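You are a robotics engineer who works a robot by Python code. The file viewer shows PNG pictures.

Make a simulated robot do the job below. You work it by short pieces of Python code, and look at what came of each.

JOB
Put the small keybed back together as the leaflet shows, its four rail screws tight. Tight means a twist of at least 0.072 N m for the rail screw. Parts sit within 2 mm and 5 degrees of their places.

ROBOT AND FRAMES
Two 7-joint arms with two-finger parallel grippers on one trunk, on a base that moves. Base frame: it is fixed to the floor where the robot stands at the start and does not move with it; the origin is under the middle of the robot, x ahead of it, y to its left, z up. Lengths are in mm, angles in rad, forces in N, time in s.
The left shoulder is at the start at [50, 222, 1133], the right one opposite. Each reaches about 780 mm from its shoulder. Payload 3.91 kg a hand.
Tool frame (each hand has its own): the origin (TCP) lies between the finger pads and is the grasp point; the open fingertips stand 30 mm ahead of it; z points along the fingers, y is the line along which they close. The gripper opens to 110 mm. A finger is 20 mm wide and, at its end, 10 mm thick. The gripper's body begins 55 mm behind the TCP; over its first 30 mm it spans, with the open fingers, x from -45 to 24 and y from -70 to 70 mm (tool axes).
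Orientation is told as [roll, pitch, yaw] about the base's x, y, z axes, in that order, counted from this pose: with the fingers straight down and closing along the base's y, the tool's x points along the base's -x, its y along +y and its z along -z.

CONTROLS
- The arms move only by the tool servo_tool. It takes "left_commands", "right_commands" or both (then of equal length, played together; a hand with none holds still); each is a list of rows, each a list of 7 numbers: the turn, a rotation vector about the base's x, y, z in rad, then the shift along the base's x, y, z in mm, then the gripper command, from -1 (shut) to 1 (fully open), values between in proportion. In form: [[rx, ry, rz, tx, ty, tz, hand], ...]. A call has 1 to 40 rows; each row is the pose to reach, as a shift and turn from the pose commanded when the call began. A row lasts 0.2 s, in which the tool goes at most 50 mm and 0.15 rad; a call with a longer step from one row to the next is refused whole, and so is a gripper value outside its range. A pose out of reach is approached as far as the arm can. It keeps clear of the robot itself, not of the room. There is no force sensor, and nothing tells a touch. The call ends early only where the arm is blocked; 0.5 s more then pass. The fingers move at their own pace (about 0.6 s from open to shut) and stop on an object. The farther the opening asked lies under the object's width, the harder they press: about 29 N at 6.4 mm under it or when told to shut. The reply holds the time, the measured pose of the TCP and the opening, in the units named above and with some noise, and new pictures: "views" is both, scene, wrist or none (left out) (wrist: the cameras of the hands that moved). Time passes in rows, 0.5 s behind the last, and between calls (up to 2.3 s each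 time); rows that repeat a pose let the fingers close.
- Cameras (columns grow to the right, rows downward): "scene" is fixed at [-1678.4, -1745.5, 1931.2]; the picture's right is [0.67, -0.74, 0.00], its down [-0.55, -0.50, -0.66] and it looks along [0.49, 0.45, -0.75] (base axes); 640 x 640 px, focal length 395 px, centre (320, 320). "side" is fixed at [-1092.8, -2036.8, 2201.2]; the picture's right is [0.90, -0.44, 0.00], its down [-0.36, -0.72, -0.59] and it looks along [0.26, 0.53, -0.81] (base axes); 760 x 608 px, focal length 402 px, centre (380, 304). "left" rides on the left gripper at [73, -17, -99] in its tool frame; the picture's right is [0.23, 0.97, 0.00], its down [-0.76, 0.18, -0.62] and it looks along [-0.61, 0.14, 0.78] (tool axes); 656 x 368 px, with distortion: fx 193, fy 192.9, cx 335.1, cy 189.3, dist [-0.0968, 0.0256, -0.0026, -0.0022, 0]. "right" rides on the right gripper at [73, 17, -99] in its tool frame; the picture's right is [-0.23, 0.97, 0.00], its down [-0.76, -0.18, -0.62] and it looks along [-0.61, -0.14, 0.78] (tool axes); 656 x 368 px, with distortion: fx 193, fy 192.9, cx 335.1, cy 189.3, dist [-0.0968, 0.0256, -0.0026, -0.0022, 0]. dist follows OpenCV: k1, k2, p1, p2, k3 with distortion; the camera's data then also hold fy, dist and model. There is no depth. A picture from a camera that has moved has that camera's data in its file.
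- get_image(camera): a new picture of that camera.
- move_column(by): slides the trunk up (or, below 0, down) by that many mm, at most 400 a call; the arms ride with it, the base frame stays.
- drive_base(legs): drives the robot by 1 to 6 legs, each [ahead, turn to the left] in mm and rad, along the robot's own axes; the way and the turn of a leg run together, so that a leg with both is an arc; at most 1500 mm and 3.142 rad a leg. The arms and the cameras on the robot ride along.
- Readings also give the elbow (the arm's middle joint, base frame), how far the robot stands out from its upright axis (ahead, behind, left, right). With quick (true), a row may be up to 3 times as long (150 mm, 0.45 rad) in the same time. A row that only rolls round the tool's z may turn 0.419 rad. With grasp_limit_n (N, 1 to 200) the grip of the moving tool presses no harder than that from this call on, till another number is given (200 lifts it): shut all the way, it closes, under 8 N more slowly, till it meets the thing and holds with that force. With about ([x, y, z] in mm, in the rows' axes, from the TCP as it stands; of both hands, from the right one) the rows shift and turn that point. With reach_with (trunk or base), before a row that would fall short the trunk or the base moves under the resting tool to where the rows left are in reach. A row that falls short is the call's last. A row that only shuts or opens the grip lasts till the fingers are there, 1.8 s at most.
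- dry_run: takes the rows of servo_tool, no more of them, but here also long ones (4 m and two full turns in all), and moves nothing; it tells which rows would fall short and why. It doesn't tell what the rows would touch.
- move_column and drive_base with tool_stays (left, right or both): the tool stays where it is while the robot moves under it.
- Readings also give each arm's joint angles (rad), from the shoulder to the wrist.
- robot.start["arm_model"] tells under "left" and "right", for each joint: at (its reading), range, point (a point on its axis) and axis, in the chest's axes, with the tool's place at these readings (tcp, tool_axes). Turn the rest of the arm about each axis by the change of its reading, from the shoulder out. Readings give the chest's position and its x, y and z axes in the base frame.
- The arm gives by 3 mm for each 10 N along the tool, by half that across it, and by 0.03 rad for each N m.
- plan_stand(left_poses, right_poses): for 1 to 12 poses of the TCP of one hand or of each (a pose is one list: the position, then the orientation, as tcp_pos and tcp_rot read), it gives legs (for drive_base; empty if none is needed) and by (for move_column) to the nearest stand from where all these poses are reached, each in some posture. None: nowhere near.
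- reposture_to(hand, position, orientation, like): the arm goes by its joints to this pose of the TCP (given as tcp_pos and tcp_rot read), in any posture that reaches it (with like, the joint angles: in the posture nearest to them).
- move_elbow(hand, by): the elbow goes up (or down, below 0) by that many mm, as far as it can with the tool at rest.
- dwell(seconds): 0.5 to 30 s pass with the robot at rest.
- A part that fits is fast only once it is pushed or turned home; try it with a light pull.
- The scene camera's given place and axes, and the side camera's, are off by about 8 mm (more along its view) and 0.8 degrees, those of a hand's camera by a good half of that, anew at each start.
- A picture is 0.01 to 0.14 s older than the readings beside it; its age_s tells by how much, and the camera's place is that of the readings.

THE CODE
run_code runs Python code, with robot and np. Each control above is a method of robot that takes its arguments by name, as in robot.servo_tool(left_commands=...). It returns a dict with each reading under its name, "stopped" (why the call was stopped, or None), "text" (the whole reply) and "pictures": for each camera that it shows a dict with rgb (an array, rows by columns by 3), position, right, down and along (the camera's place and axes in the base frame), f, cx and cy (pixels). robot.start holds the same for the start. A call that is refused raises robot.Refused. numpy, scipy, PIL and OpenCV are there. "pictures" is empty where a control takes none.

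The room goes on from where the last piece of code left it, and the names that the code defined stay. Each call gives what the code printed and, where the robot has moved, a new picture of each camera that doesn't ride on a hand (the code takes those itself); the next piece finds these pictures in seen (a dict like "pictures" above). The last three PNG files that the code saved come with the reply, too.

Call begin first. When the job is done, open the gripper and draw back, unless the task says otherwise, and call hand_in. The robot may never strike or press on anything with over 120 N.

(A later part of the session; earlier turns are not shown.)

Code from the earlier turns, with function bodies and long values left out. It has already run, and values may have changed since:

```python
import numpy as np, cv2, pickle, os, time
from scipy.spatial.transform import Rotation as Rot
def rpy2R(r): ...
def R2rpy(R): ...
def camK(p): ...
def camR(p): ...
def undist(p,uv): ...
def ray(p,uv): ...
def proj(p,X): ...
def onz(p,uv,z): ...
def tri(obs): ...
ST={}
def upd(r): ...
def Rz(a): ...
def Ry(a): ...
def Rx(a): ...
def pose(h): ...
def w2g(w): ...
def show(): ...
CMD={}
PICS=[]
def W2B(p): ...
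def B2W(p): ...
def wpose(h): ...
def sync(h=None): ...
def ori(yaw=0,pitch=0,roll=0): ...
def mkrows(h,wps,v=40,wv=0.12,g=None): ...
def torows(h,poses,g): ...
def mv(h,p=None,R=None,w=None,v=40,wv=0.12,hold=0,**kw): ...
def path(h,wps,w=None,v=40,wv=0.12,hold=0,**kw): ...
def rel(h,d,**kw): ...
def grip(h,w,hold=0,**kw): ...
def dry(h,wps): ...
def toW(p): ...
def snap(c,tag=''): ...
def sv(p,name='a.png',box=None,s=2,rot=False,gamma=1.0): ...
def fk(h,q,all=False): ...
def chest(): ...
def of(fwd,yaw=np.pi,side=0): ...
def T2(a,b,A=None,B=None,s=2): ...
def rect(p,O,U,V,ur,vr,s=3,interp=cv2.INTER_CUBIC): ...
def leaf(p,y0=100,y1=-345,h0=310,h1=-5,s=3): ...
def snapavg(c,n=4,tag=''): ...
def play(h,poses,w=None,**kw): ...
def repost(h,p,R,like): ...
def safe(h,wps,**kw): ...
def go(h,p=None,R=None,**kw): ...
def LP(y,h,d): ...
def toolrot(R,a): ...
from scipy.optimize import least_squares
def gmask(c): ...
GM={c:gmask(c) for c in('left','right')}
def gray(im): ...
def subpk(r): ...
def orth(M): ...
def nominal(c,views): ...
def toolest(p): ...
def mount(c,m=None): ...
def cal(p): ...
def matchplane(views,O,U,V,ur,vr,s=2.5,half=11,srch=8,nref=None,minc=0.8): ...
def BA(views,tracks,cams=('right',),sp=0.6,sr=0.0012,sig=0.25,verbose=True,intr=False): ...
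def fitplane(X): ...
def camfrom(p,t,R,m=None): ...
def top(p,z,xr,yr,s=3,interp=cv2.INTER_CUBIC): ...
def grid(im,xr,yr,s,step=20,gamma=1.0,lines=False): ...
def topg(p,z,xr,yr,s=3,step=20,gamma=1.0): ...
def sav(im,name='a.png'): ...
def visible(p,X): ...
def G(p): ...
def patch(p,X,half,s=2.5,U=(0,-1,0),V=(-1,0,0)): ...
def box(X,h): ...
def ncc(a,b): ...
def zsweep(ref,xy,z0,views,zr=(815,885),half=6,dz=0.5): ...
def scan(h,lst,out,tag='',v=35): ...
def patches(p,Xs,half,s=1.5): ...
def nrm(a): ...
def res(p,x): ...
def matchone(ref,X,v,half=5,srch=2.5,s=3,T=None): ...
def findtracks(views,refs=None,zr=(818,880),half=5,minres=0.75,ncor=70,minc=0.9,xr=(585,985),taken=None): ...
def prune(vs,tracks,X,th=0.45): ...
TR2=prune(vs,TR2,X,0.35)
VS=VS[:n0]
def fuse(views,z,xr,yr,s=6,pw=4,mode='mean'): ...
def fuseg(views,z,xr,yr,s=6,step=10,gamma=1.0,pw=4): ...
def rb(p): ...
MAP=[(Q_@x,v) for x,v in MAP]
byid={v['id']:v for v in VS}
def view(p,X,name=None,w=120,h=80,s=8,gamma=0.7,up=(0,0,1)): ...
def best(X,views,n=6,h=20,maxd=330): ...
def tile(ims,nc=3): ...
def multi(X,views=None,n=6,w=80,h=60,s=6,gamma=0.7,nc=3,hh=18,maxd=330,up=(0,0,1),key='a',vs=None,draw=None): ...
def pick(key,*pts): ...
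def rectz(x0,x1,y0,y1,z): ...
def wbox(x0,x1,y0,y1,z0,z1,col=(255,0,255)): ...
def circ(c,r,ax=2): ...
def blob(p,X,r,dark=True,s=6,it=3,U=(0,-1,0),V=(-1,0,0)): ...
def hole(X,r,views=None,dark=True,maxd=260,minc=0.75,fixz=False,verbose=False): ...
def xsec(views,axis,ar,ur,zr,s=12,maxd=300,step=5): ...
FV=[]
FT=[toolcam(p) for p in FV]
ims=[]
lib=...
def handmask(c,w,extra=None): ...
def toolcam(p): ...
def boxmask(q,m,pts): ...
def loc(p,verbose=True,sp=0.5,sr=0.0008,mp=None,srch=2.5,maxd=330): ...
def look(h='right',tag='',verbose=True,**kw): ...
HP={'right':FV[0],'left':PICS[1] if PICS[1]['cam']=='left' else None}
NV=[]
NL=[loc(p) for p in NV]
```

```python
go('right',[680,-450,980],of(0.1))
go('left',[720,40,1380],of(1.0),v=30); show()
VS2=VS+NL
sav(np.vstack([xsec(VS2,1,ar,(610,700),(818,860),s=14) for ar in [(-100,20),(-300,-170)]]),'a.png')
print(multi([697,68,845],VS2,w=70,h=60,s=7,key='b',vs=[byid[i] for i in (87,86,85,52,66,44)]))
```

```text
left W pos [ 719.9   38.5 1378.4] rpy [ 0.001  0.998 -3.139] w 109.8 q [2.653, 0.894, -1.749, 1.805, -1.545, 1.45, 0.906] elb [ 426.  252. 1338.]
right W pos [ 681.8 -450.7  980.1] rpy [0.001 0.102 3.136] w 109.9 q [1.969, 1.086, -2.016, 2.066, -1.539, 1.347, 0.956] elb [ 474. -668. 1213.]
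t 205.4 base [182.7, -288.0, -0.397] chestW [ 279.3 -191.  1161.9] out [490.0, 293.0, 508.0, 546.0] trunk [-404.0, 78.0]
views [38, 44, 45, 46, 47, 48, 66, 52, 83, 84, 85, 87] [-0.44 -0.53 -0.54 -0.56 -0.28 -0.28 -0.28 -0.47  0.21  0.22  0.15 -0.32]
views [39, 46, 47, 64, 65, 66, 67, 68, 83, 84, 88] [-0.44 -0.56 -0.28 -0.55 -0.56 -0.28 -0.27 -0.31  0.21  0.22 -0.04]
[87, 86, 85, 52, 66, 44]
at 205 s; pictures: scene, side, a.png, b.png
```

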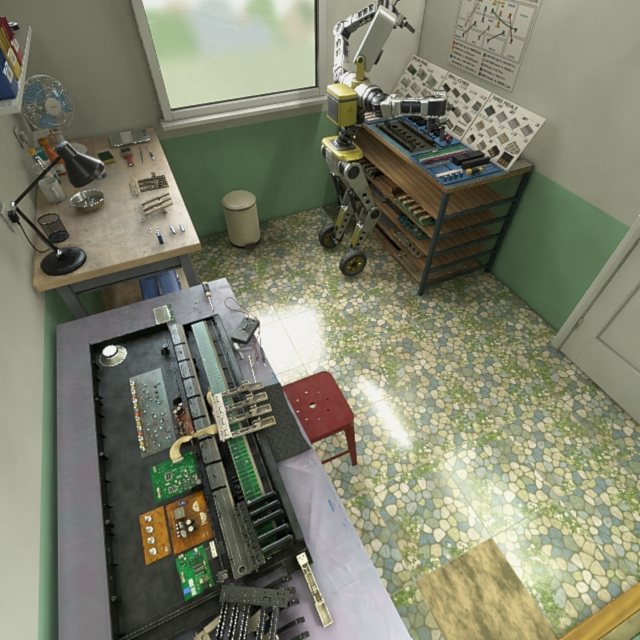

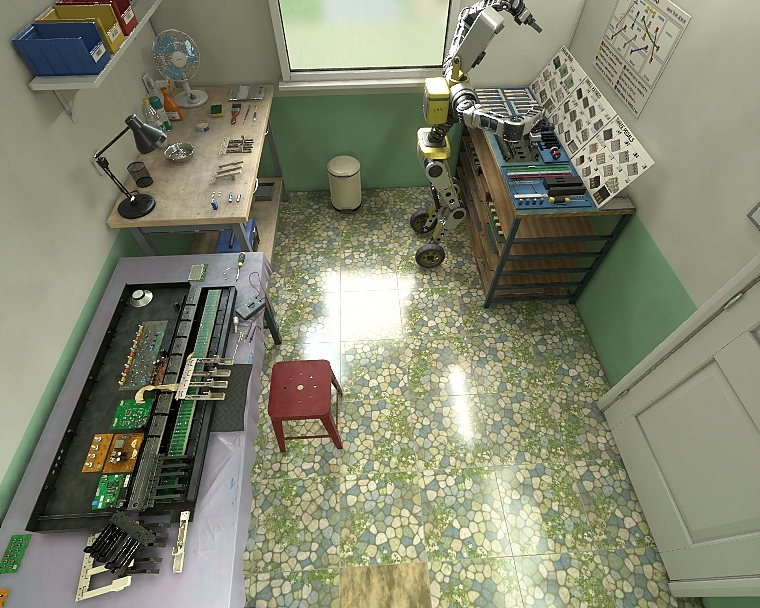

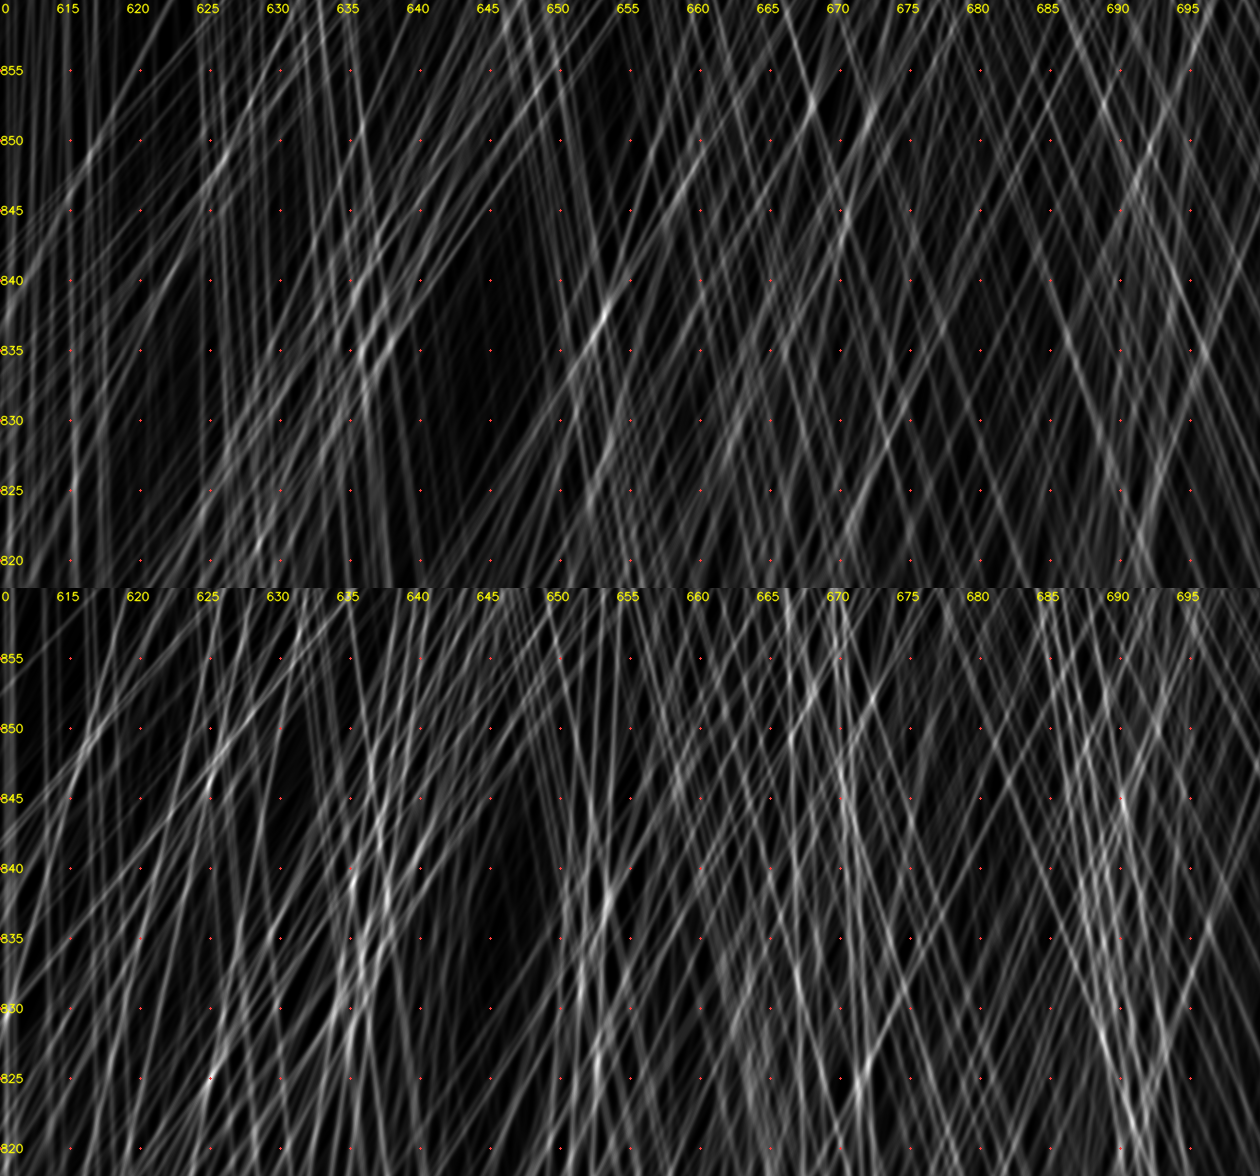

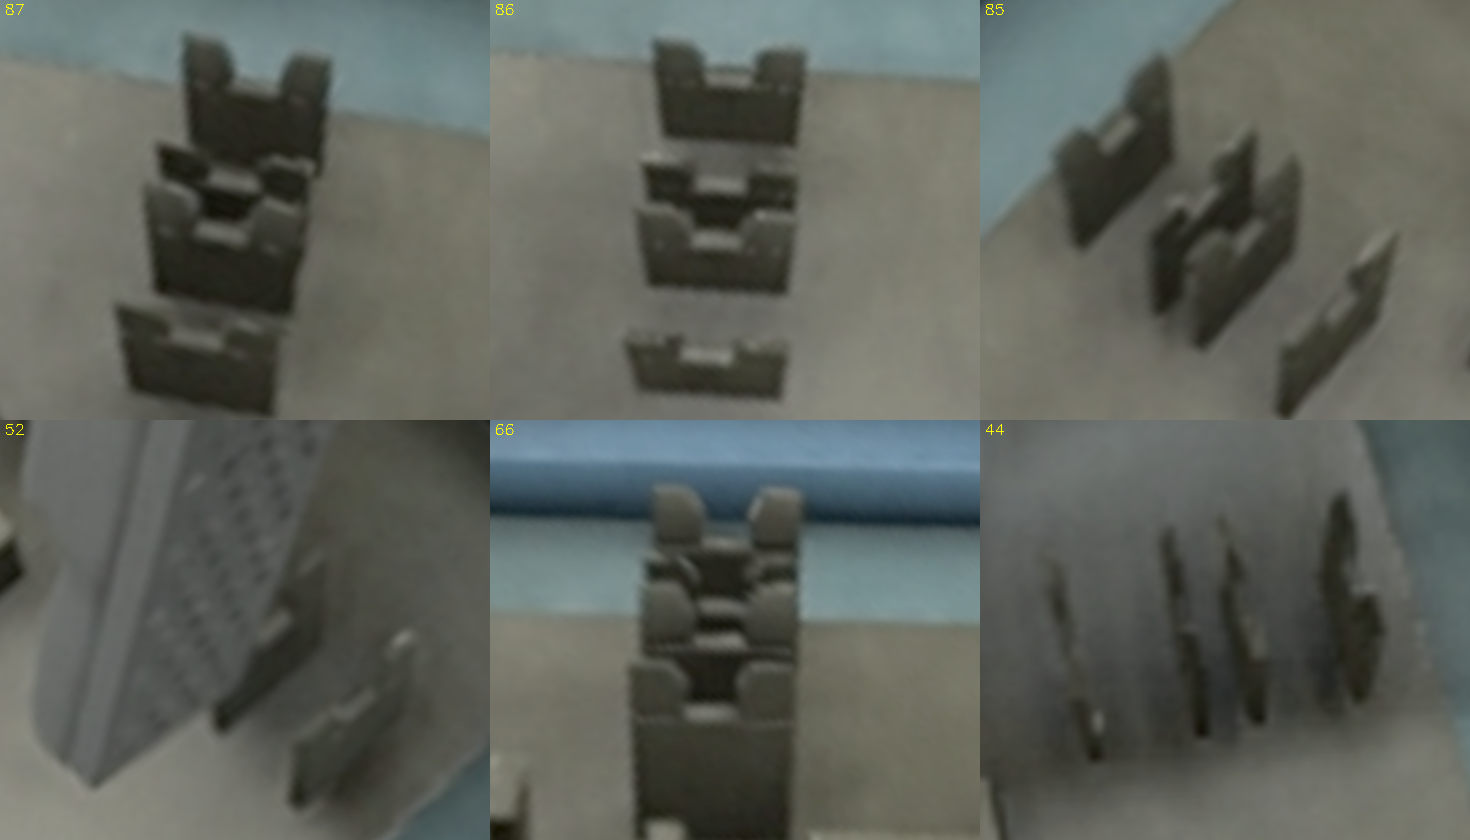

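```python
for y in(10,-95,-160,-264): pass
a=fuseg(VS2,838,(625,665),(10,50),12,5,0.7); b=fuseg(VS2,838,(625,665),(-330,-290),12,5,0.7)
c=fuseg(VS2,838.7,(590,630),(-520,-480),12,5,0.9); d=fuseg(VS2,838.7,(925,965),(-520,-480),12,5,0.9)
sav(tile([a,b,c,d],2),'a.png')
M=(255,0,255)
ch=wbox(635.3,653.3,-317.5,35,825.3,838)+[(rectz(637.8,650.8,-315,32.5,835),(0,255,255))]
print(multi([645,-310,836],VS2,w=50,h=40,s=9,key='b',n=6,hh=10,draw=ch))
ims=[]
for y in(5.8,-99.2,-159.2,-264.2): ims.append(fuseg(VS2,847,(705,735),(y-15,y+15),11,5,0.8,pw=8))
sav(tile(ims,4),'c.png')
```

```text
[67, 64, 88, 90, 84, 69]
at 205 s; pictures: a.png, b.png, c.png
```

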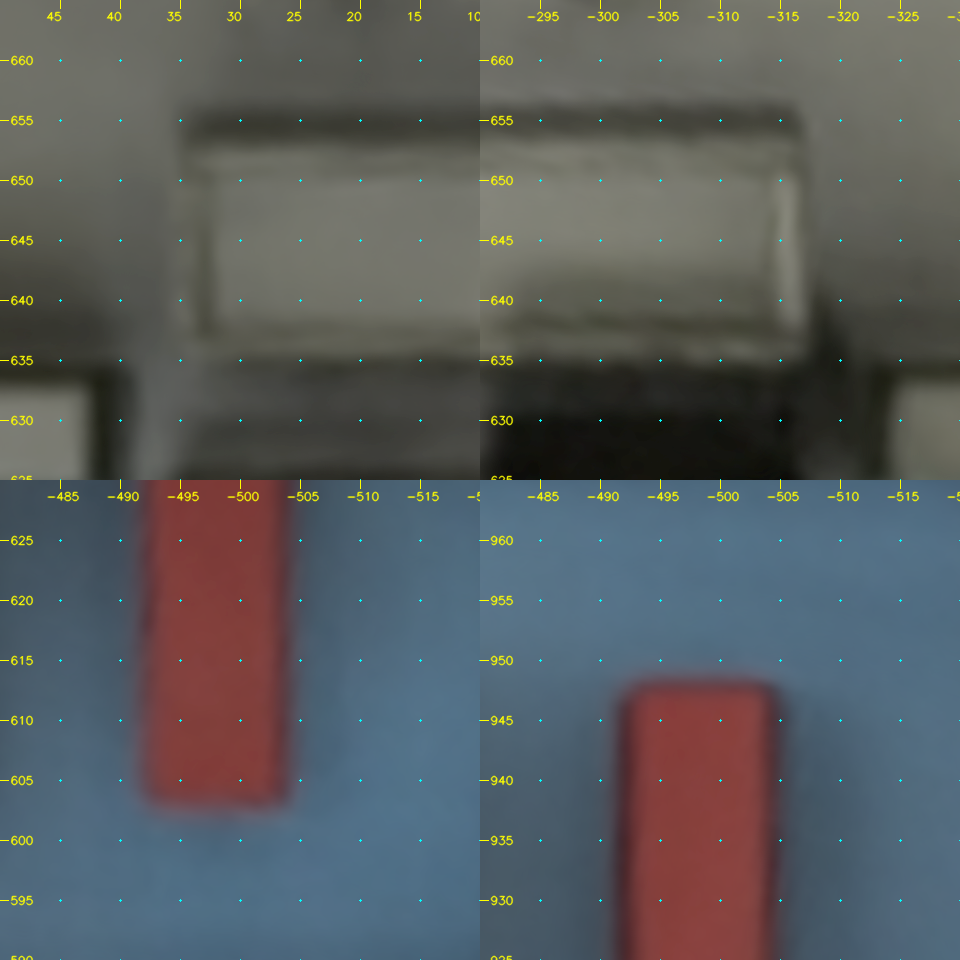

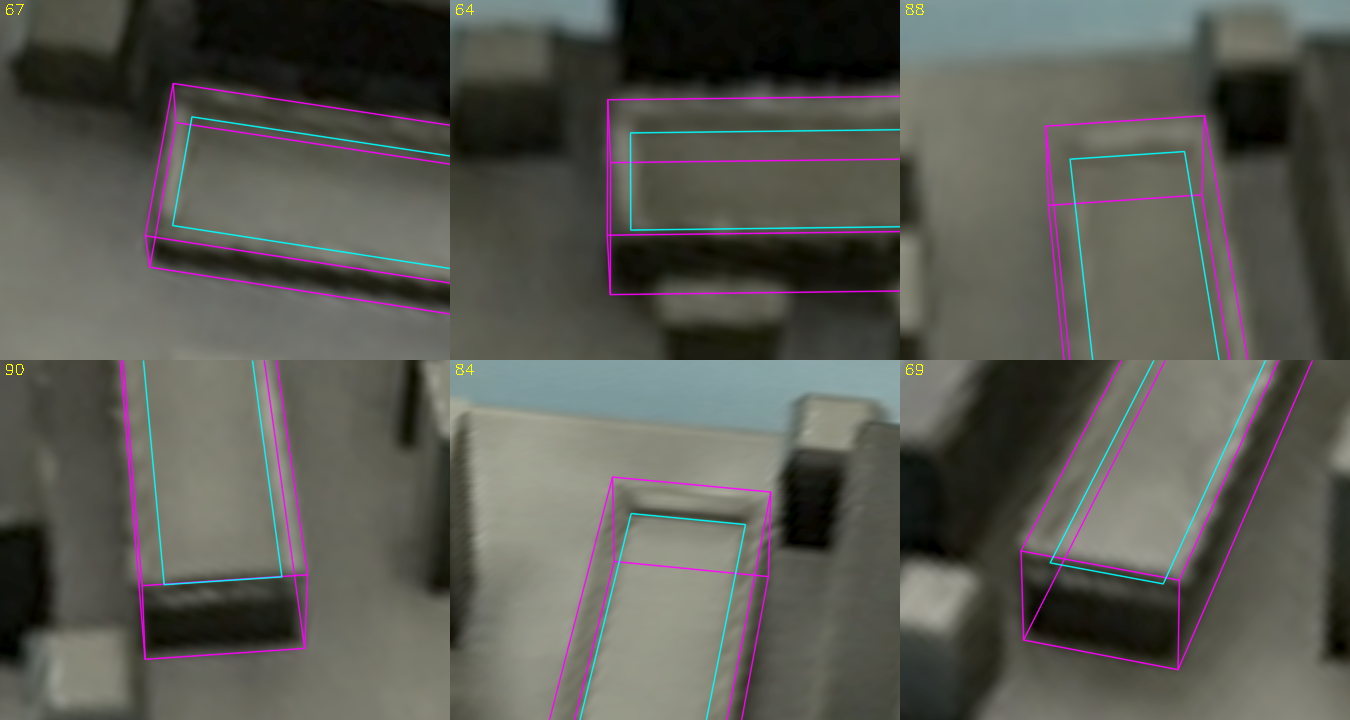

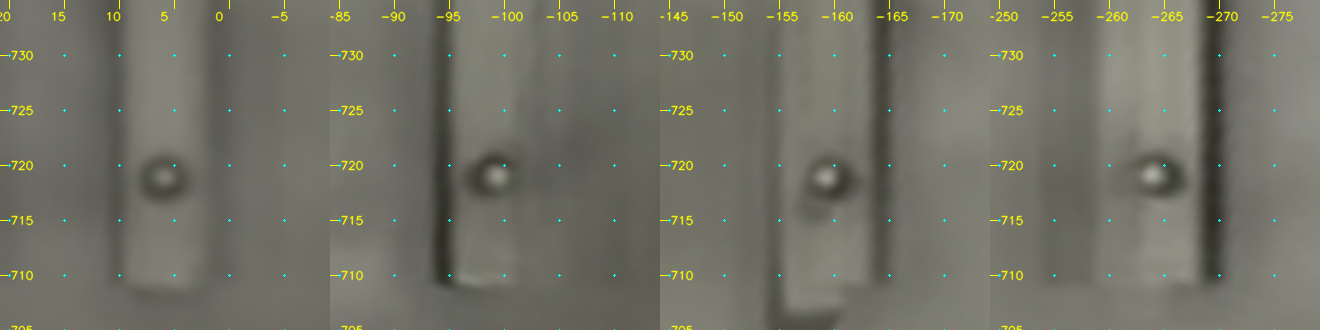

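```python
lib=r'''
def rv(A,B): return Rot.from_matrix(A@B.T).as_rotvec()
def rebase(h,q):
    """declare the commanded pose to be the seen one (only bookkeeping)"""
    CMD[h]=(q['tool'][0].copy(),q['tool'][1].copy())
def settle(h,p,R,n=4,tp=0.25,tr=0.0012,v=20,first=True,verbose=True,hold=2,**kw):
    p=np.asarray(p,float)
    if first: mv(h,p,R,v=v,hold=hold,**kw)
    for i in range(n):
        q=look(h,verbose=False); e=q['tool'][0]-p; er=rv(q['tool'][1],R)
        if verbose: print(' settle',q['id'],'n',q['nloc'],'err',e.round(2),(er*1000).round(1))
        rebase(h,q)
        if (np.abs(e).max()<tp and np.abs(er).max()<tr) or i==n-1: break
        mv(h,p,R,v=v,hold=hold)
    return q
'''
open('lib16.py','w').write(lib); exec(lib)
go('right',[775,-498.3,930],ori(np.pi),w=30)
q=settle('right',[775,-498.3,900],ori(np.pi),n=5)
for d in([0.5,0,0],[0.5,0,0],[-1,0,0],[0,0.5,0],[0,0.5,0],[0,-1,0],[0,0,-0.5],[0,0,-0.5],[0,0,1]):
    rel('right',d,hold=2); q2=look(verbose=False); print(d,(q2['tool'][0]-q['tool'][0]).round(2),(rv(q2['tool'][1],q['tool'][1])*1000).round(1),q2['nloc']); q=q2
show(); sv(q,'a.png')
```

```text
settle 91 n 4 err [ 0.7  -2.    0.76] [-3.4 -0.1 -0.9]
 settle 92 n 4 err [-0.24  0.71  0.07] [-3.6  0.1 -0.2]
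 settle 93 n 4 err [ 0.53 -0.13  0.13] [ 6.4 -3.8 -1.6]
 settle 94 n 4 err [-0.12 -0.84 -0.11] [-3.6 -0.5 -0.5]
 settle 95 n 5 err [ 0.47  0.14 -0.15] [-2.7 -0.1 -0.4]
[0.5, 0, 0] [-0.05  0.05 -0.06] [-0.1  0.1  0.2] 5
[0.5, 0, 0] [0.59 0.85 0.11] [0.1 0.7 0.3] 5
[-1, 0, 0] [-1.52 -0.34 -1.17] [-0.1 -0.8 -0.4] 4
[0, 0.5, 0] [0.52 0.77 0.87] [-0.   0.4  1.2] 4
[0, 0.5, 0] [0.05 0.11 0.03] [ 0.  -0.1  0.1] 4
[0, -1, 0] [-0.54 -1.03 -0.84] [ 0.6  0.2 -1.2] 4
[0, 0, -0.5] [-0.02 -0.09  0.05] [ 0.   0.1 -0.1] 4
[0, 0, -0.5] [ 0.06  0.05 -1.01] [-0.3  0.3 -0.3] 4
[0, 0, 1] [0.01 0.03 0.93] [-0.1 -0.4  1.4] 3
left W pos [ 719.7   38.9 1378.3] rpy [ 0.001  0.998 -3.139] w 109.8 q [2.653, 0.897, -1.749, 1.812, -1.546, 1.449, 0.908] elb [ 426.  252. 1340.]
right W pos [ 774.1 -498.6  899. ] rpy [ 0.002  0.    -3.141] w 30.1 q [1.716, 0.869, -2.04, 1.487, -1.442, 1.225, 0.578] elb [ 538. -627. 1182.]
t 216.6 base [182.7, -288.0, -0.397] chestW [ 280.  -191.7 1162.9] out [595.0, 293.0, 509.0, 508.0] trunk [-404.0, 78.0]
at 217 s; pictures: scene, side, a.png
```

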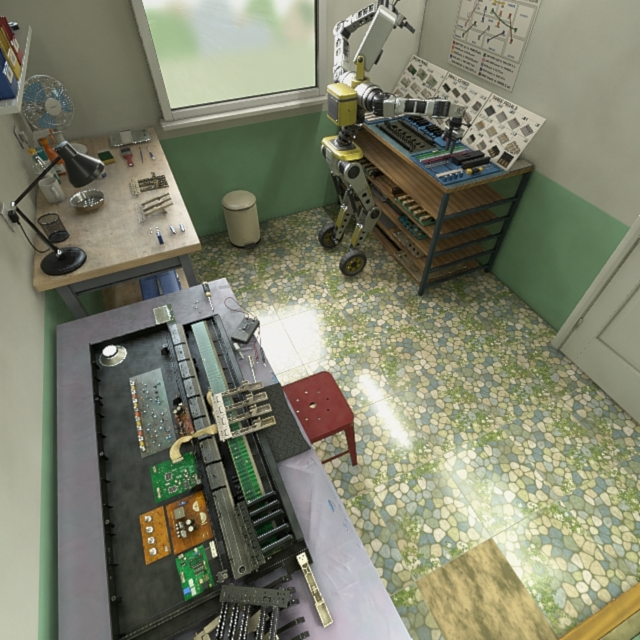

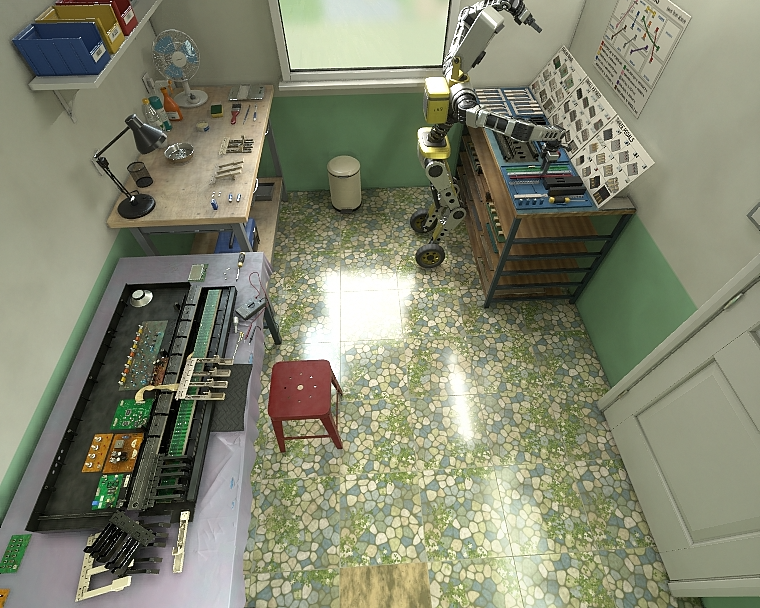

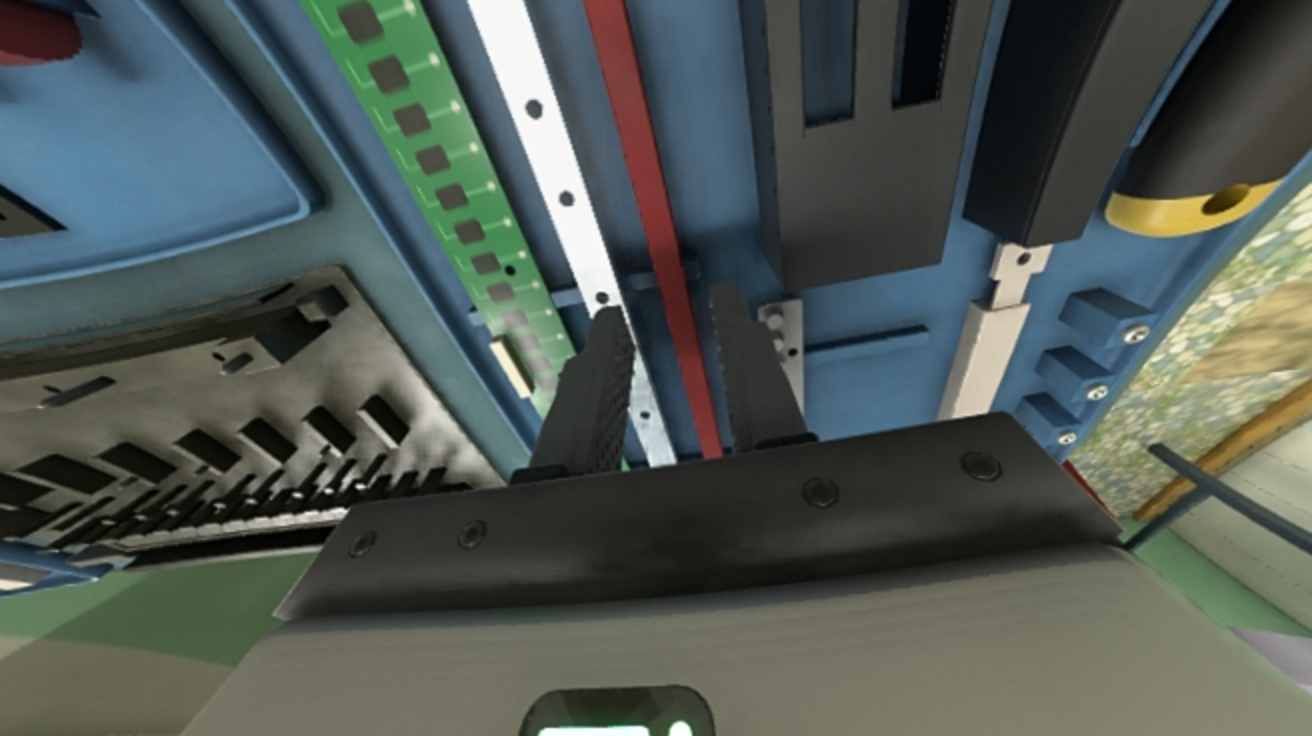

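```python
im=q['rgb'].copy(); im[q['mask']==0]//=3
im=cv2.resize(im,None,fx=2,fy=2)
cnt=[0,0,0]
for X,ref in MAP:
    d=X-q['position']; n=np.linalg.norm(d); e=X-ref['position']; u=proj(q,X)
    if not np.isfinite(u).all() or n>330: continue
    if d@e/n/np.linalg.norm(e)<0.68: col=(0,0,255)
    elif not visible(q,box(X,6.5)) or res(q,X)<0.5: col=(255,255,0)
    else:
        m=matchone(ref,X,q,5,2.5,3); col=(0,255,0) if m and m[1]>0.87 else (255,0,0)
    cv2.circle(im,tuple((u*2).astype(int).tolist()),3,col,-1)
sav(im,'a.png')
for i in range(91,105): print(PICS[i]['q'],PICS[i]['tcp'][0].round(1))
```

```text
[1.721, 0.869, -2.044, 1.478, -1.436, 1.229, 0.567] [ 776.1 -500.2  901.2]
[1.721, 0.867, -2.042, 1.487, -1.44, 1.227, 0.576] [ 775.2 -497.5  900.9]
[1.717, 0.873, -2.039, 1.484, -1.436, 1.222, 0.569] [ 775.5 -497.9  899.9]
[1.719, 0.869, -2.042, 1.484, -1.44, 1.227, 0.572] [ 774.2 -499.6  898.5]
[1.719, 0.867, -2.042, 1.482, -1.438, 1.227, 0.574] [ 775.5 -498.1  899.5]
[1.719, 0.867, -2.042, 1.482, -1.438, 1.227, 0.574] [ 775.4 -498.   899.4]
[1.717, 0.864, -2.04, 1.48, -1.438, 1.227, 0.576] [ 776.5 -497.6  900. ]
[1.717, 0.869, -2.042, 1.487, -1.442, 1.225, 0.578] [ 774.5 -497.1  899. ]
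[1.719, 0.867, -2.04, 1.487, -1.44, 1.227, 0.579] [ 776.3 -496.4  898.1]
[1.719, 0.866, -2.04, 1.487, -1.44, 1.227, 0.579] [ 776.4 -496.4  898.1]
[1.717, 0.869, -2.042, 1.487, -1.442, 1.225, 0.578] [ 774.7 -498.1  898.5]
[1.717, 0.869, -2.042, 1.487, -1.442, 1.225, 0.578] [ 774.7 -498.1  898.5]
[1.714, 0.867, -2.042, 1.485, -1.443, 1.222, 0.578] [ 775.8 -497.   898.2]
[1.716, 0.869, -2.04, 1.487, -1.442, 1.225, 0.578] [ 774.1 -498.6  899. ]
at 217 s; pictures: a.png
```

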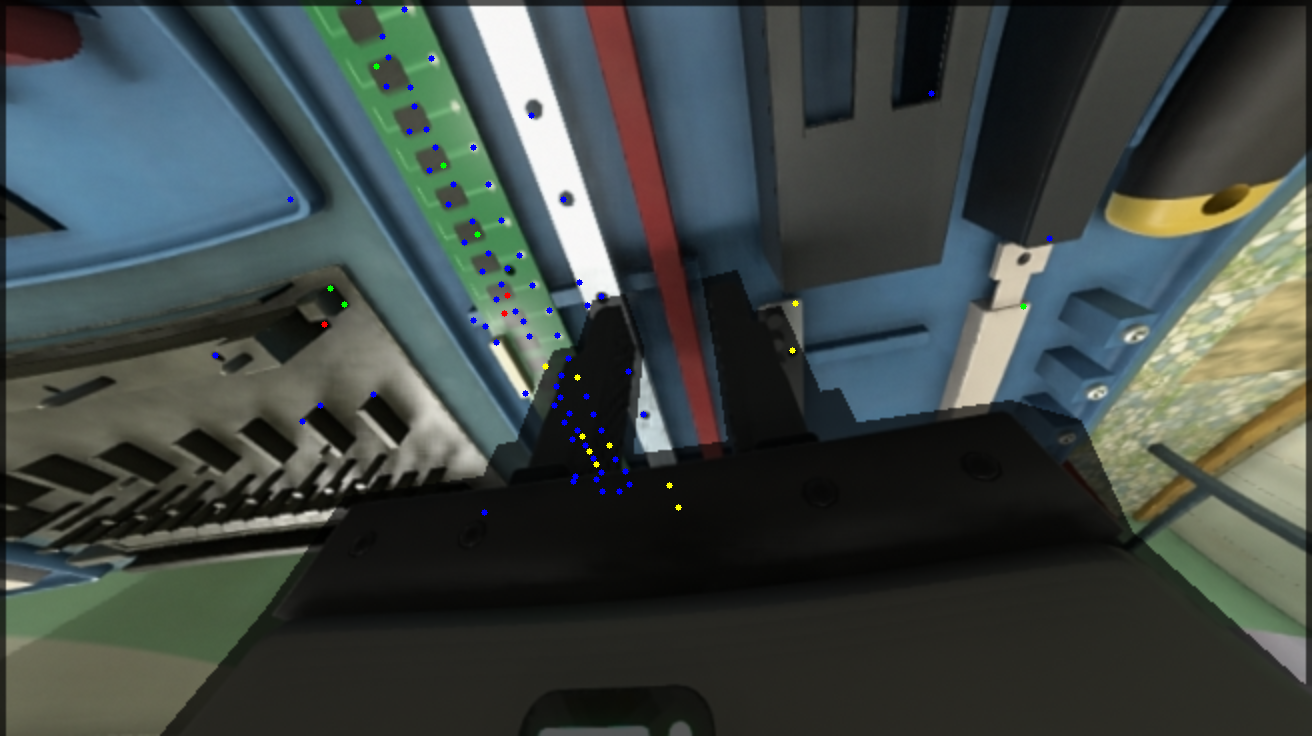

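```python
MAP=[(x,[VS[i] for i,uv in t]) for (x,v),(x0,t) in zip(MAP,TR2)]
lib=r'''
def loc(p,verbose=True,sp=0.5,sr=0.0008,mp=None,srch=2.5,maxd=330):
    q=cal(p); q['mask']=handmask(p['cam'],p['w']); t0,R0_=q['tool']; G(q); mp=MAP if mp is None else mp
    if HELD.get(p['cam']) is not None:
        for pts in HELD[p['cam']]: boxmask(toolcam(q),q['mask'],pts)
    cand=[]
    for X,refs in mp:
        d=X-q['position']; n=np.linalg.norm(d)
        if n>maxd or not visible(q,box(X,6.5)) or res(q,X)<0.5: continue
        E=np.array([X-r['position'] for r in refs]); ne=np.linalg.norm(E,axis=1); cs=E@d/n/ne
        k=int(np.argmin(np.arccos(cs.clip(-1,1))+0.5*np.abs(np.log(ne/n))))
        if cs[k]>0.68: cand.append((X,refs[k],patch(refs[k],X,5,3)))
    for it in range(2):
        Xs=[];uv=[]
        for X,ref,T in cand:
            m=matchone(ref,X,q,5,srch if it==0 else 1.4,3,T)
            if m and m[1]>0.87: Xs.append(X);uv.append(m[0])
        if len(Xs)<3:
            if verbose: print('loc: only',len(Xs))
            q['nloc']=0; return q
        Xs=np.array(Xs);uv=np.array(uv)
        def mk(x): return camfrom(q,t0+x[3:],Rot.from_rotvec(x[:3]).as_matrix()@R0_)
        x=np.zeros(6);w=np.ones(len(Xs))
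        for sc in(1.0,0.5,0.3,0.22,0.22):
            f=lambda x: np.r_[((proj(mk(x),Xs)-uv)*w[:,None]/0.2).ravel(),x[:3]/sr,x[3:]/sp]
            r=least_squares(f,x,x_scale=[1e-3]*3+[1]*3,method='lm'); x=r.x; e=np.linalg.norm(proj(mk(x),Xs)-uv,axis=1); w=1/(1+(e/sc)**2)
        q=mk(x)
    sd=np.sqrt(np.diag(np.linalg.inv(r.jac.T@r.jac)))
    q['nloc']=int((e<0.35).sum()); q['sdloc']=sd
    if verbose: print('loc',p['id'],'n',q['nloc'],'/',len(e),'d',x[3:].round(2),'sd',sd[3:].round(2),'tool',q['tool'][0].round(2),'-cmd',(q['tool'][0]-p['cmd'][0]).round(2),(1000*Rot.from_matrix(q['tool'][1]@p['cmd'][1].T).as_rotvec()).round(1))
    return q
HELD={}
'''
open('lib17.py','w').write(lib); exec(lib)
q0=look()
c0=CMD['right'][0].copy()
for k in list(range(1,11))+list(range(9,-1,-1)):
    mv('right',c0+[0.3*k,0,0],hold=1); q2=look(verbose=False); print(round(0.3*k,1),(q2['tool'][0]-q0['tool'][0]).round(2),(rv(q2['tool'][1],q0['tool'][1])*1000).round(1),q2['nloc'],ST['right_joint angles'],ST['trunk travel left (down, up)'])
```

```text
loc 105 n 13 / 25 d [ 0.66  0.19 -0.25] sd [0.09 0.15 0.24] tool [ 774.66 -497.67  898.76] -cmd [-0.81  0.49 -1.09] [0.2 0.4 1.1]
0.3 [ 0.05 -0.12  0.01] [ 0.  -0.1 -0.3] 13 [1.716, 0.869, -2.04, 1.487, -1.442, 1.225, 0.578] [-404.0, 78.0]
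0.6 [ 0.76 -0.55  1.01] [-1.   0.1 -2.2] 15 [1.717, 0.867, -2.04, 1.482, -1.44, 1.227, 0.574] [-404.0, 78.0]
0.9 [ 0.89 -0.37  1.12] [-1.  -0.1 -1.8] 15 [1.717, 0.867, -2.04, 1.482, -1.44, 1.227, 0.574] [-404.0, 78.0]
1.2 [1.46 0.54 1.14] [-0.3  0.1 -0.6] 15 [1.717, 0.864, -2.039, 1.48, -1.44, 1.227, 0.574] [-404.0, 78.0]
1.5 [1.38 0.47 1.04] [-0.2  0.2 -0.6] 15 [1.717, 0.864, -2.039, 1.48, -1.44, 1.227, 0.574] [-404.0, 78.0]
1.8 [ 2.2   0.06 -0.05] [-0.3 -0.8 -1.5] 15 [1.714, 0.862, -2.039, 1.475, -1.438, 1.225, 0.571] [-404.0, 78.0]
2.1 [2.22 0.31 0.88] [-1.3  0.1 -1. ] 14 [1.716, 0.862, -2.039, 1.475, -1.438, 1.229, 0.572] [-404.0, 78.0]
2.4 [ 3.16 -0.33  1.04] [ 0.2  0.6 -1.1] 18 [1.714, 0.86, -2.037, 1.47, -1.436, 1.229, 0.569] [-404.0, 78.0]
2.7 [3.4  0.6  0.09] [-0.1 -0.8 -1.1] 18 [1.712, 0.859, -2.037, 1.468, -1.436, 1.227, 0.571] [-404.0, 78.0]
3.0 [3.18 0.33 0.48] [-0.2 -0.8 -0.9] 19 [1.712, 0.859, -2.037, 1.47, -1.438, 1.227, 0.571] [-404.0, 78.0]
2.7 [3.24 0.24 0.51] [-0.1 -0.9 -1.1] 18 [1.712, 0.859, -2.037, 1.47, -1.438, 1.227, 0.571] [-404.0, 78.0]
2.4 [3.24 0.32 1.1 ] [-0.2 -0.5 -0.9] 17 [1.714, 0.86, -2.037, 1.47, -1.436, 1.23, 0.571] [-404.0, 78.0]
2.1 [2.45 0.88 0.62] [-0.1 -0.3 -1.5] 16 [1.714, 0.86, -2.037, 1.475, -1.44, 1.227, 0.574] [-404.0, 78.0]
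1.8 [ 1.91 -0.32  1.43] [-0.6  0.3 -2.4] 16 [1.716, 0.864, -2.037, 1.477, -1.44, 1.229, 0.572] [-404.0, 78.0]
1.5 [ 1.91 -0.24  1.65] [ 0.   0.2 -2.1] 15 [1.716, 0.864, -2.037, 1.477, -1.438, 1.23, 0.572] [-404.0, 78.0]
1.2 [ 1.97 -0.2   1.65] [-0.   0.2 -1.9] 15 [1.716, 0.864, -2.037, 1.477, -1.438, 1.229, 0.572] [-404.0, 78.0]
0.9 [1.21 0.57 0.5 ] [-1.4  0.1 -0.9] 15 [1.714, 0.866, -2.037, 1.482, -1.442, 1.227, 0.576] [-404.0, 78.0]
0.6 [1.08 0.42 0.37] [-0.9  0.3 -0.9] 14 [1.714, 0.866, -2.039, 1.482, -1.442, 1.227, 0.576] [-404.0, 78.0]
0.3 [-0.03  0.79  0.39] [-0.9 -0.3 -1.3] 15 [1.716, 0.867, -2.039, 1.487, -1.443, 1.227, 0.579] [-404.0, 78.0]
0.0 [0.08 0.72 0.49] [-0.9 -0.3 -1.7] 14 [1.716, 0.867, -2.039, 1.487, -1.443, 1.227, 0.579] [-404.0, 78.0]
at 227 s; pictures: scene, side
```

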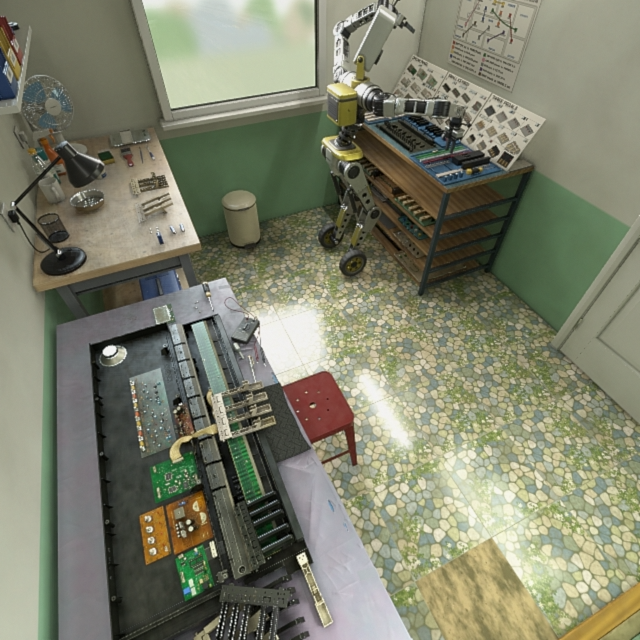

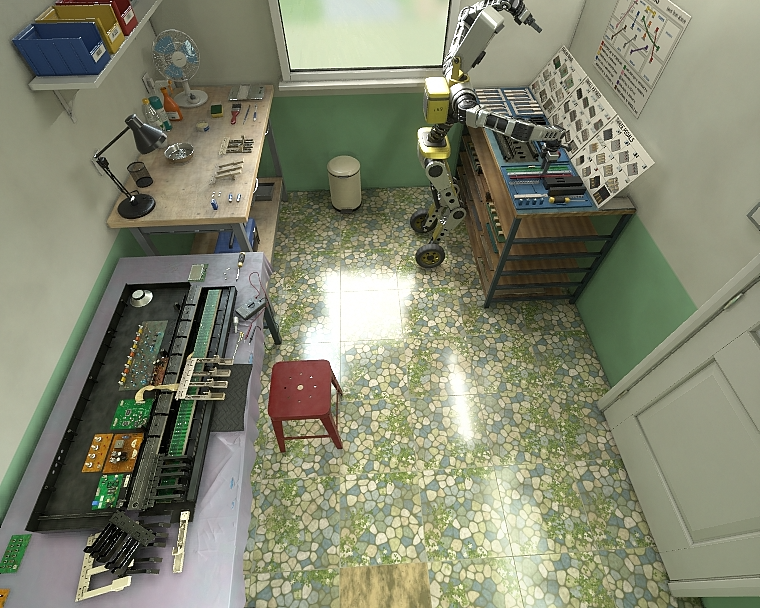

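```python
lib=r'''
def settle(h,p,R,n=5,tp=0.4,tr=0.003,v=20,first=True,verbose=True,hold=2,wts=(1,1,1),**kw):
    p=np.asarray(p,float)
    if first: mv(h,p,R,v=v,hold=hold,**kw)
    for i in range(n):
        q=look(h,verbose=False); e=q['tool'][0]-p; er=rv(q['tool'][1],R)
        if verbose: print(' settle',q['id'],'n',q['nloc'],'err',e.round(2),(er*1000).round(1))
        if (np.abs(e*wts).max()<tp and np.abs(er).max()<tr) or i==n-1: break
        g=0.9 if i==0 else 0.6
        CMD[h]=(CMD[h][0]+g*(q['tool'][0]-CMD[h][0]),Rot.from_rotvec(g*rv(q['tool'][1],CMD[h][1])).as_matrix()@CMD[h][1])
        mv(h,p,R,v=v,hold=hold)
    return q
def crop(q,X,name='a.png',w=110,h=80,s=8,gamma=0.75,draw=None):
    up=q['down']*-1
    multi(X,vs=[q],w=w,h=h,s=s,gamma=gamma,up=up,key=name[:-4],draw=draw)
'''
open('lib18.py','w').write(lib); exec(lib)
grip('right',20)
q=settle('right',[775.3,-498.35,875],ori(np.pi),v=10)
q=settle('right',[775.3,-498.35,865.2],ori(np.pi),v=5,tp=0.45)
crop(q,[790,-498,838],'a.png')
```

```text
settle 126 n 18 err [-0.66  0.14 -0.96] [ 1.   9.2 -1.8]
 settle 127 n 13 err [0.39 0.55 0.12] [ 4.7 -3.9 -0.8]
 settle 128 n 15 err [-0.1  -0.13  0.9 ] [ 5.1 -3.2 -0.7]
 settle 129 n 14 err [ 0.17 -0.06 -0.24] [-1.8  0.4 -0.6]
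 settle 130 n 11 err [ 0.78 -0.41  0.32] [-1.9  0.1 -0.1]
 settle 131 n 12 err [-0.08  0.06 -0.8 ] [-1.9 -0.1  0.5]
 settle 132 n 11 err [-0.12 -0.03 -0.77] [-1.9  0.   0.5]
 settle 133 n 14 err [-0.14 -0.03  0.52] [-1.8  1.  -0.3]
 settle 134 n 12 err [-0.11 -0.15  0.5 ] [-1.8  1.  -0.4]
at 234 s; pictures: scene, side, a.png
```

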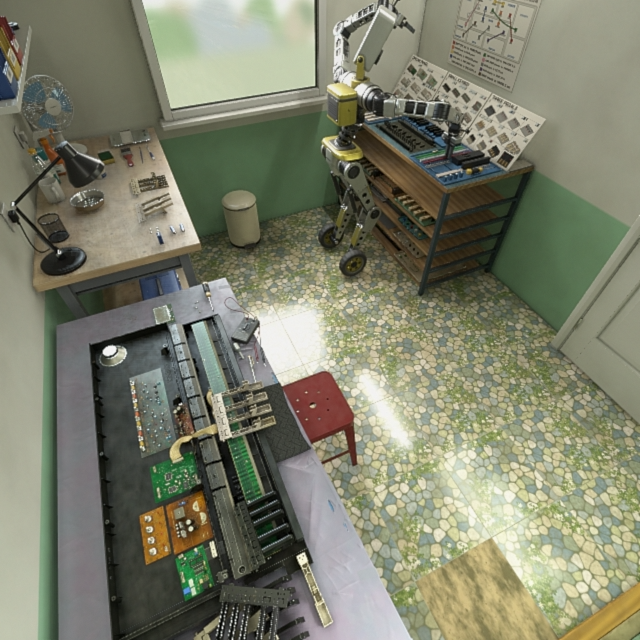

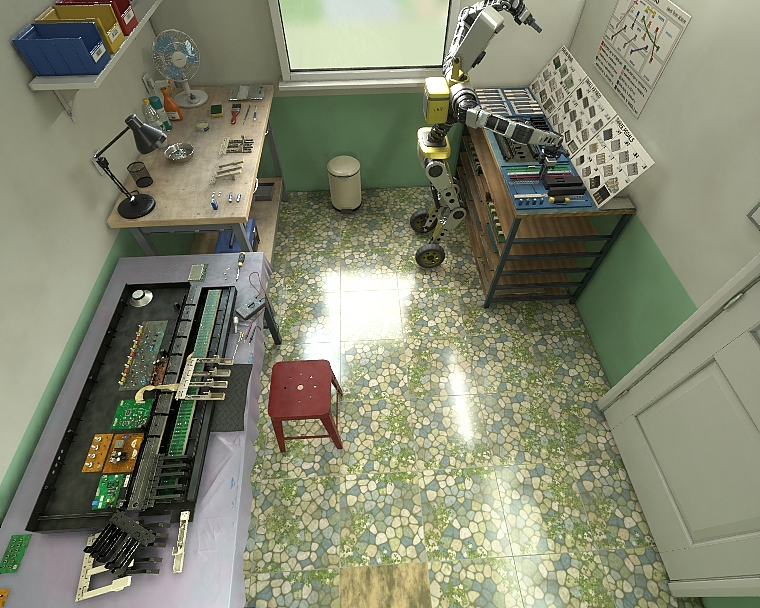

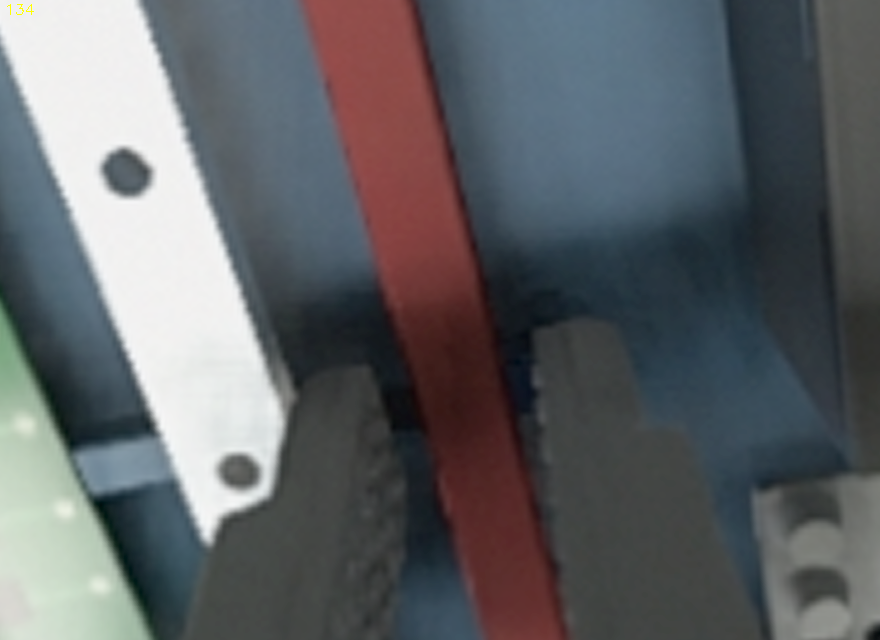

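```python
rel('right',[0,0,-0.6],hold=1); q0=look()
print(grip('right',0,hold=2,grasp_limit_n=12)); q1=look()
rel('right',[0,0,12],v=4,hold=1); q2=look(); print(ST['right_width'])
def intool(q,X): t,R=q['tool']; return (np.asarray(X,float)-t)@R
def fromtool(q,X): t,R=q['tool']; return np.asarray(X,float)@R.T+t
felt=np.array(rectz(602.4,948.3,-504.3,-492.4,838.7)); feltT=intool(q1,felt); print(feltT)
def ov(q,draw,name='a.png',s=2,box=(0,0,656,280),gamma=0.8):
    im=cv2.resize((255*(q['rgb']/255.)**gamma).astype(np.uint8),None,fx=s,fy=s,interpolation=cv2.INTER_CUBIC)
    for P,col in draw:
        P=np.asarray(P,float).reshape(-1,3)
        if len(P)>1: P=np.vstack([np.linspace(P[i],P[i+1],30) for i in range(len(P)-1)])
        c=(P-q['position'])@camR(q).T; ok=(c[:,2]>5)&(np.hypot(c[:,0],c[:,1])<2.3*c[:,2])
        u=(proj(q,P)+0.5)*s-0.5
        if len(P)==1 and ok[0]: cv2.circle(im,tuple((u[0]*16).astype(int).tolist()),30,col,-1,cv2.LINE_AA,4)
        for i in range(len(P)-1):
            if ok[i] and ok[i+1]: cv2.line(im,tuple((u[i]*16).astype(int).tolist()),tuple((u[i+1]*16).astype(int).tolist()),col,1,cv2.LINE_AA,4)
    im=im[int(box[1]*s):int(box[3]*s),int(box[0]*s):int(box[2]*s)]
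    if name: sav(im,name)
    return im
import inspect
ov(q2,[(fromtool(q2,feltT),(0,255,255))],s=4,box=(220,0,440,250));
```

```text
loc 135 n 13 / 22 d [0.12 0.42 0.03] sd [0.06 0.11 0.12] tool [ 774.71 -496.99  864.78] -cmd [-0.59  1.36  0.18] [-3.3  0.2 -0.2]
11.2
loc 136 n 14 / 25 d [-0.03  0.21 -0.01] sd [0.06 0.1  0.1 ] tool [ 774.58 -497.24  864.9 ] -cmd [-0.72  1.11  0.3 ] [ 2.7 -2.3 -0.9]
loc 137 n 16 / 25 d [ 0.35 -0.19 -0.31] sd [0.07 0.11 0.14] tool [ 774.77 -497.4   876.71] -cmd [-0.53  0.95  0.11] [ 4.1 -2.4 -0.4]
11.2
[[-172.238    7.28    25.777]
 [ 173.661    6.984   26.59 ]
 [ 173.65    -4.916   26.622]
 [-172.249   -4.62    25.809]
 [-172.238    7.28    25.777]]
at 237 s; pictures: scene, side, a.png
```

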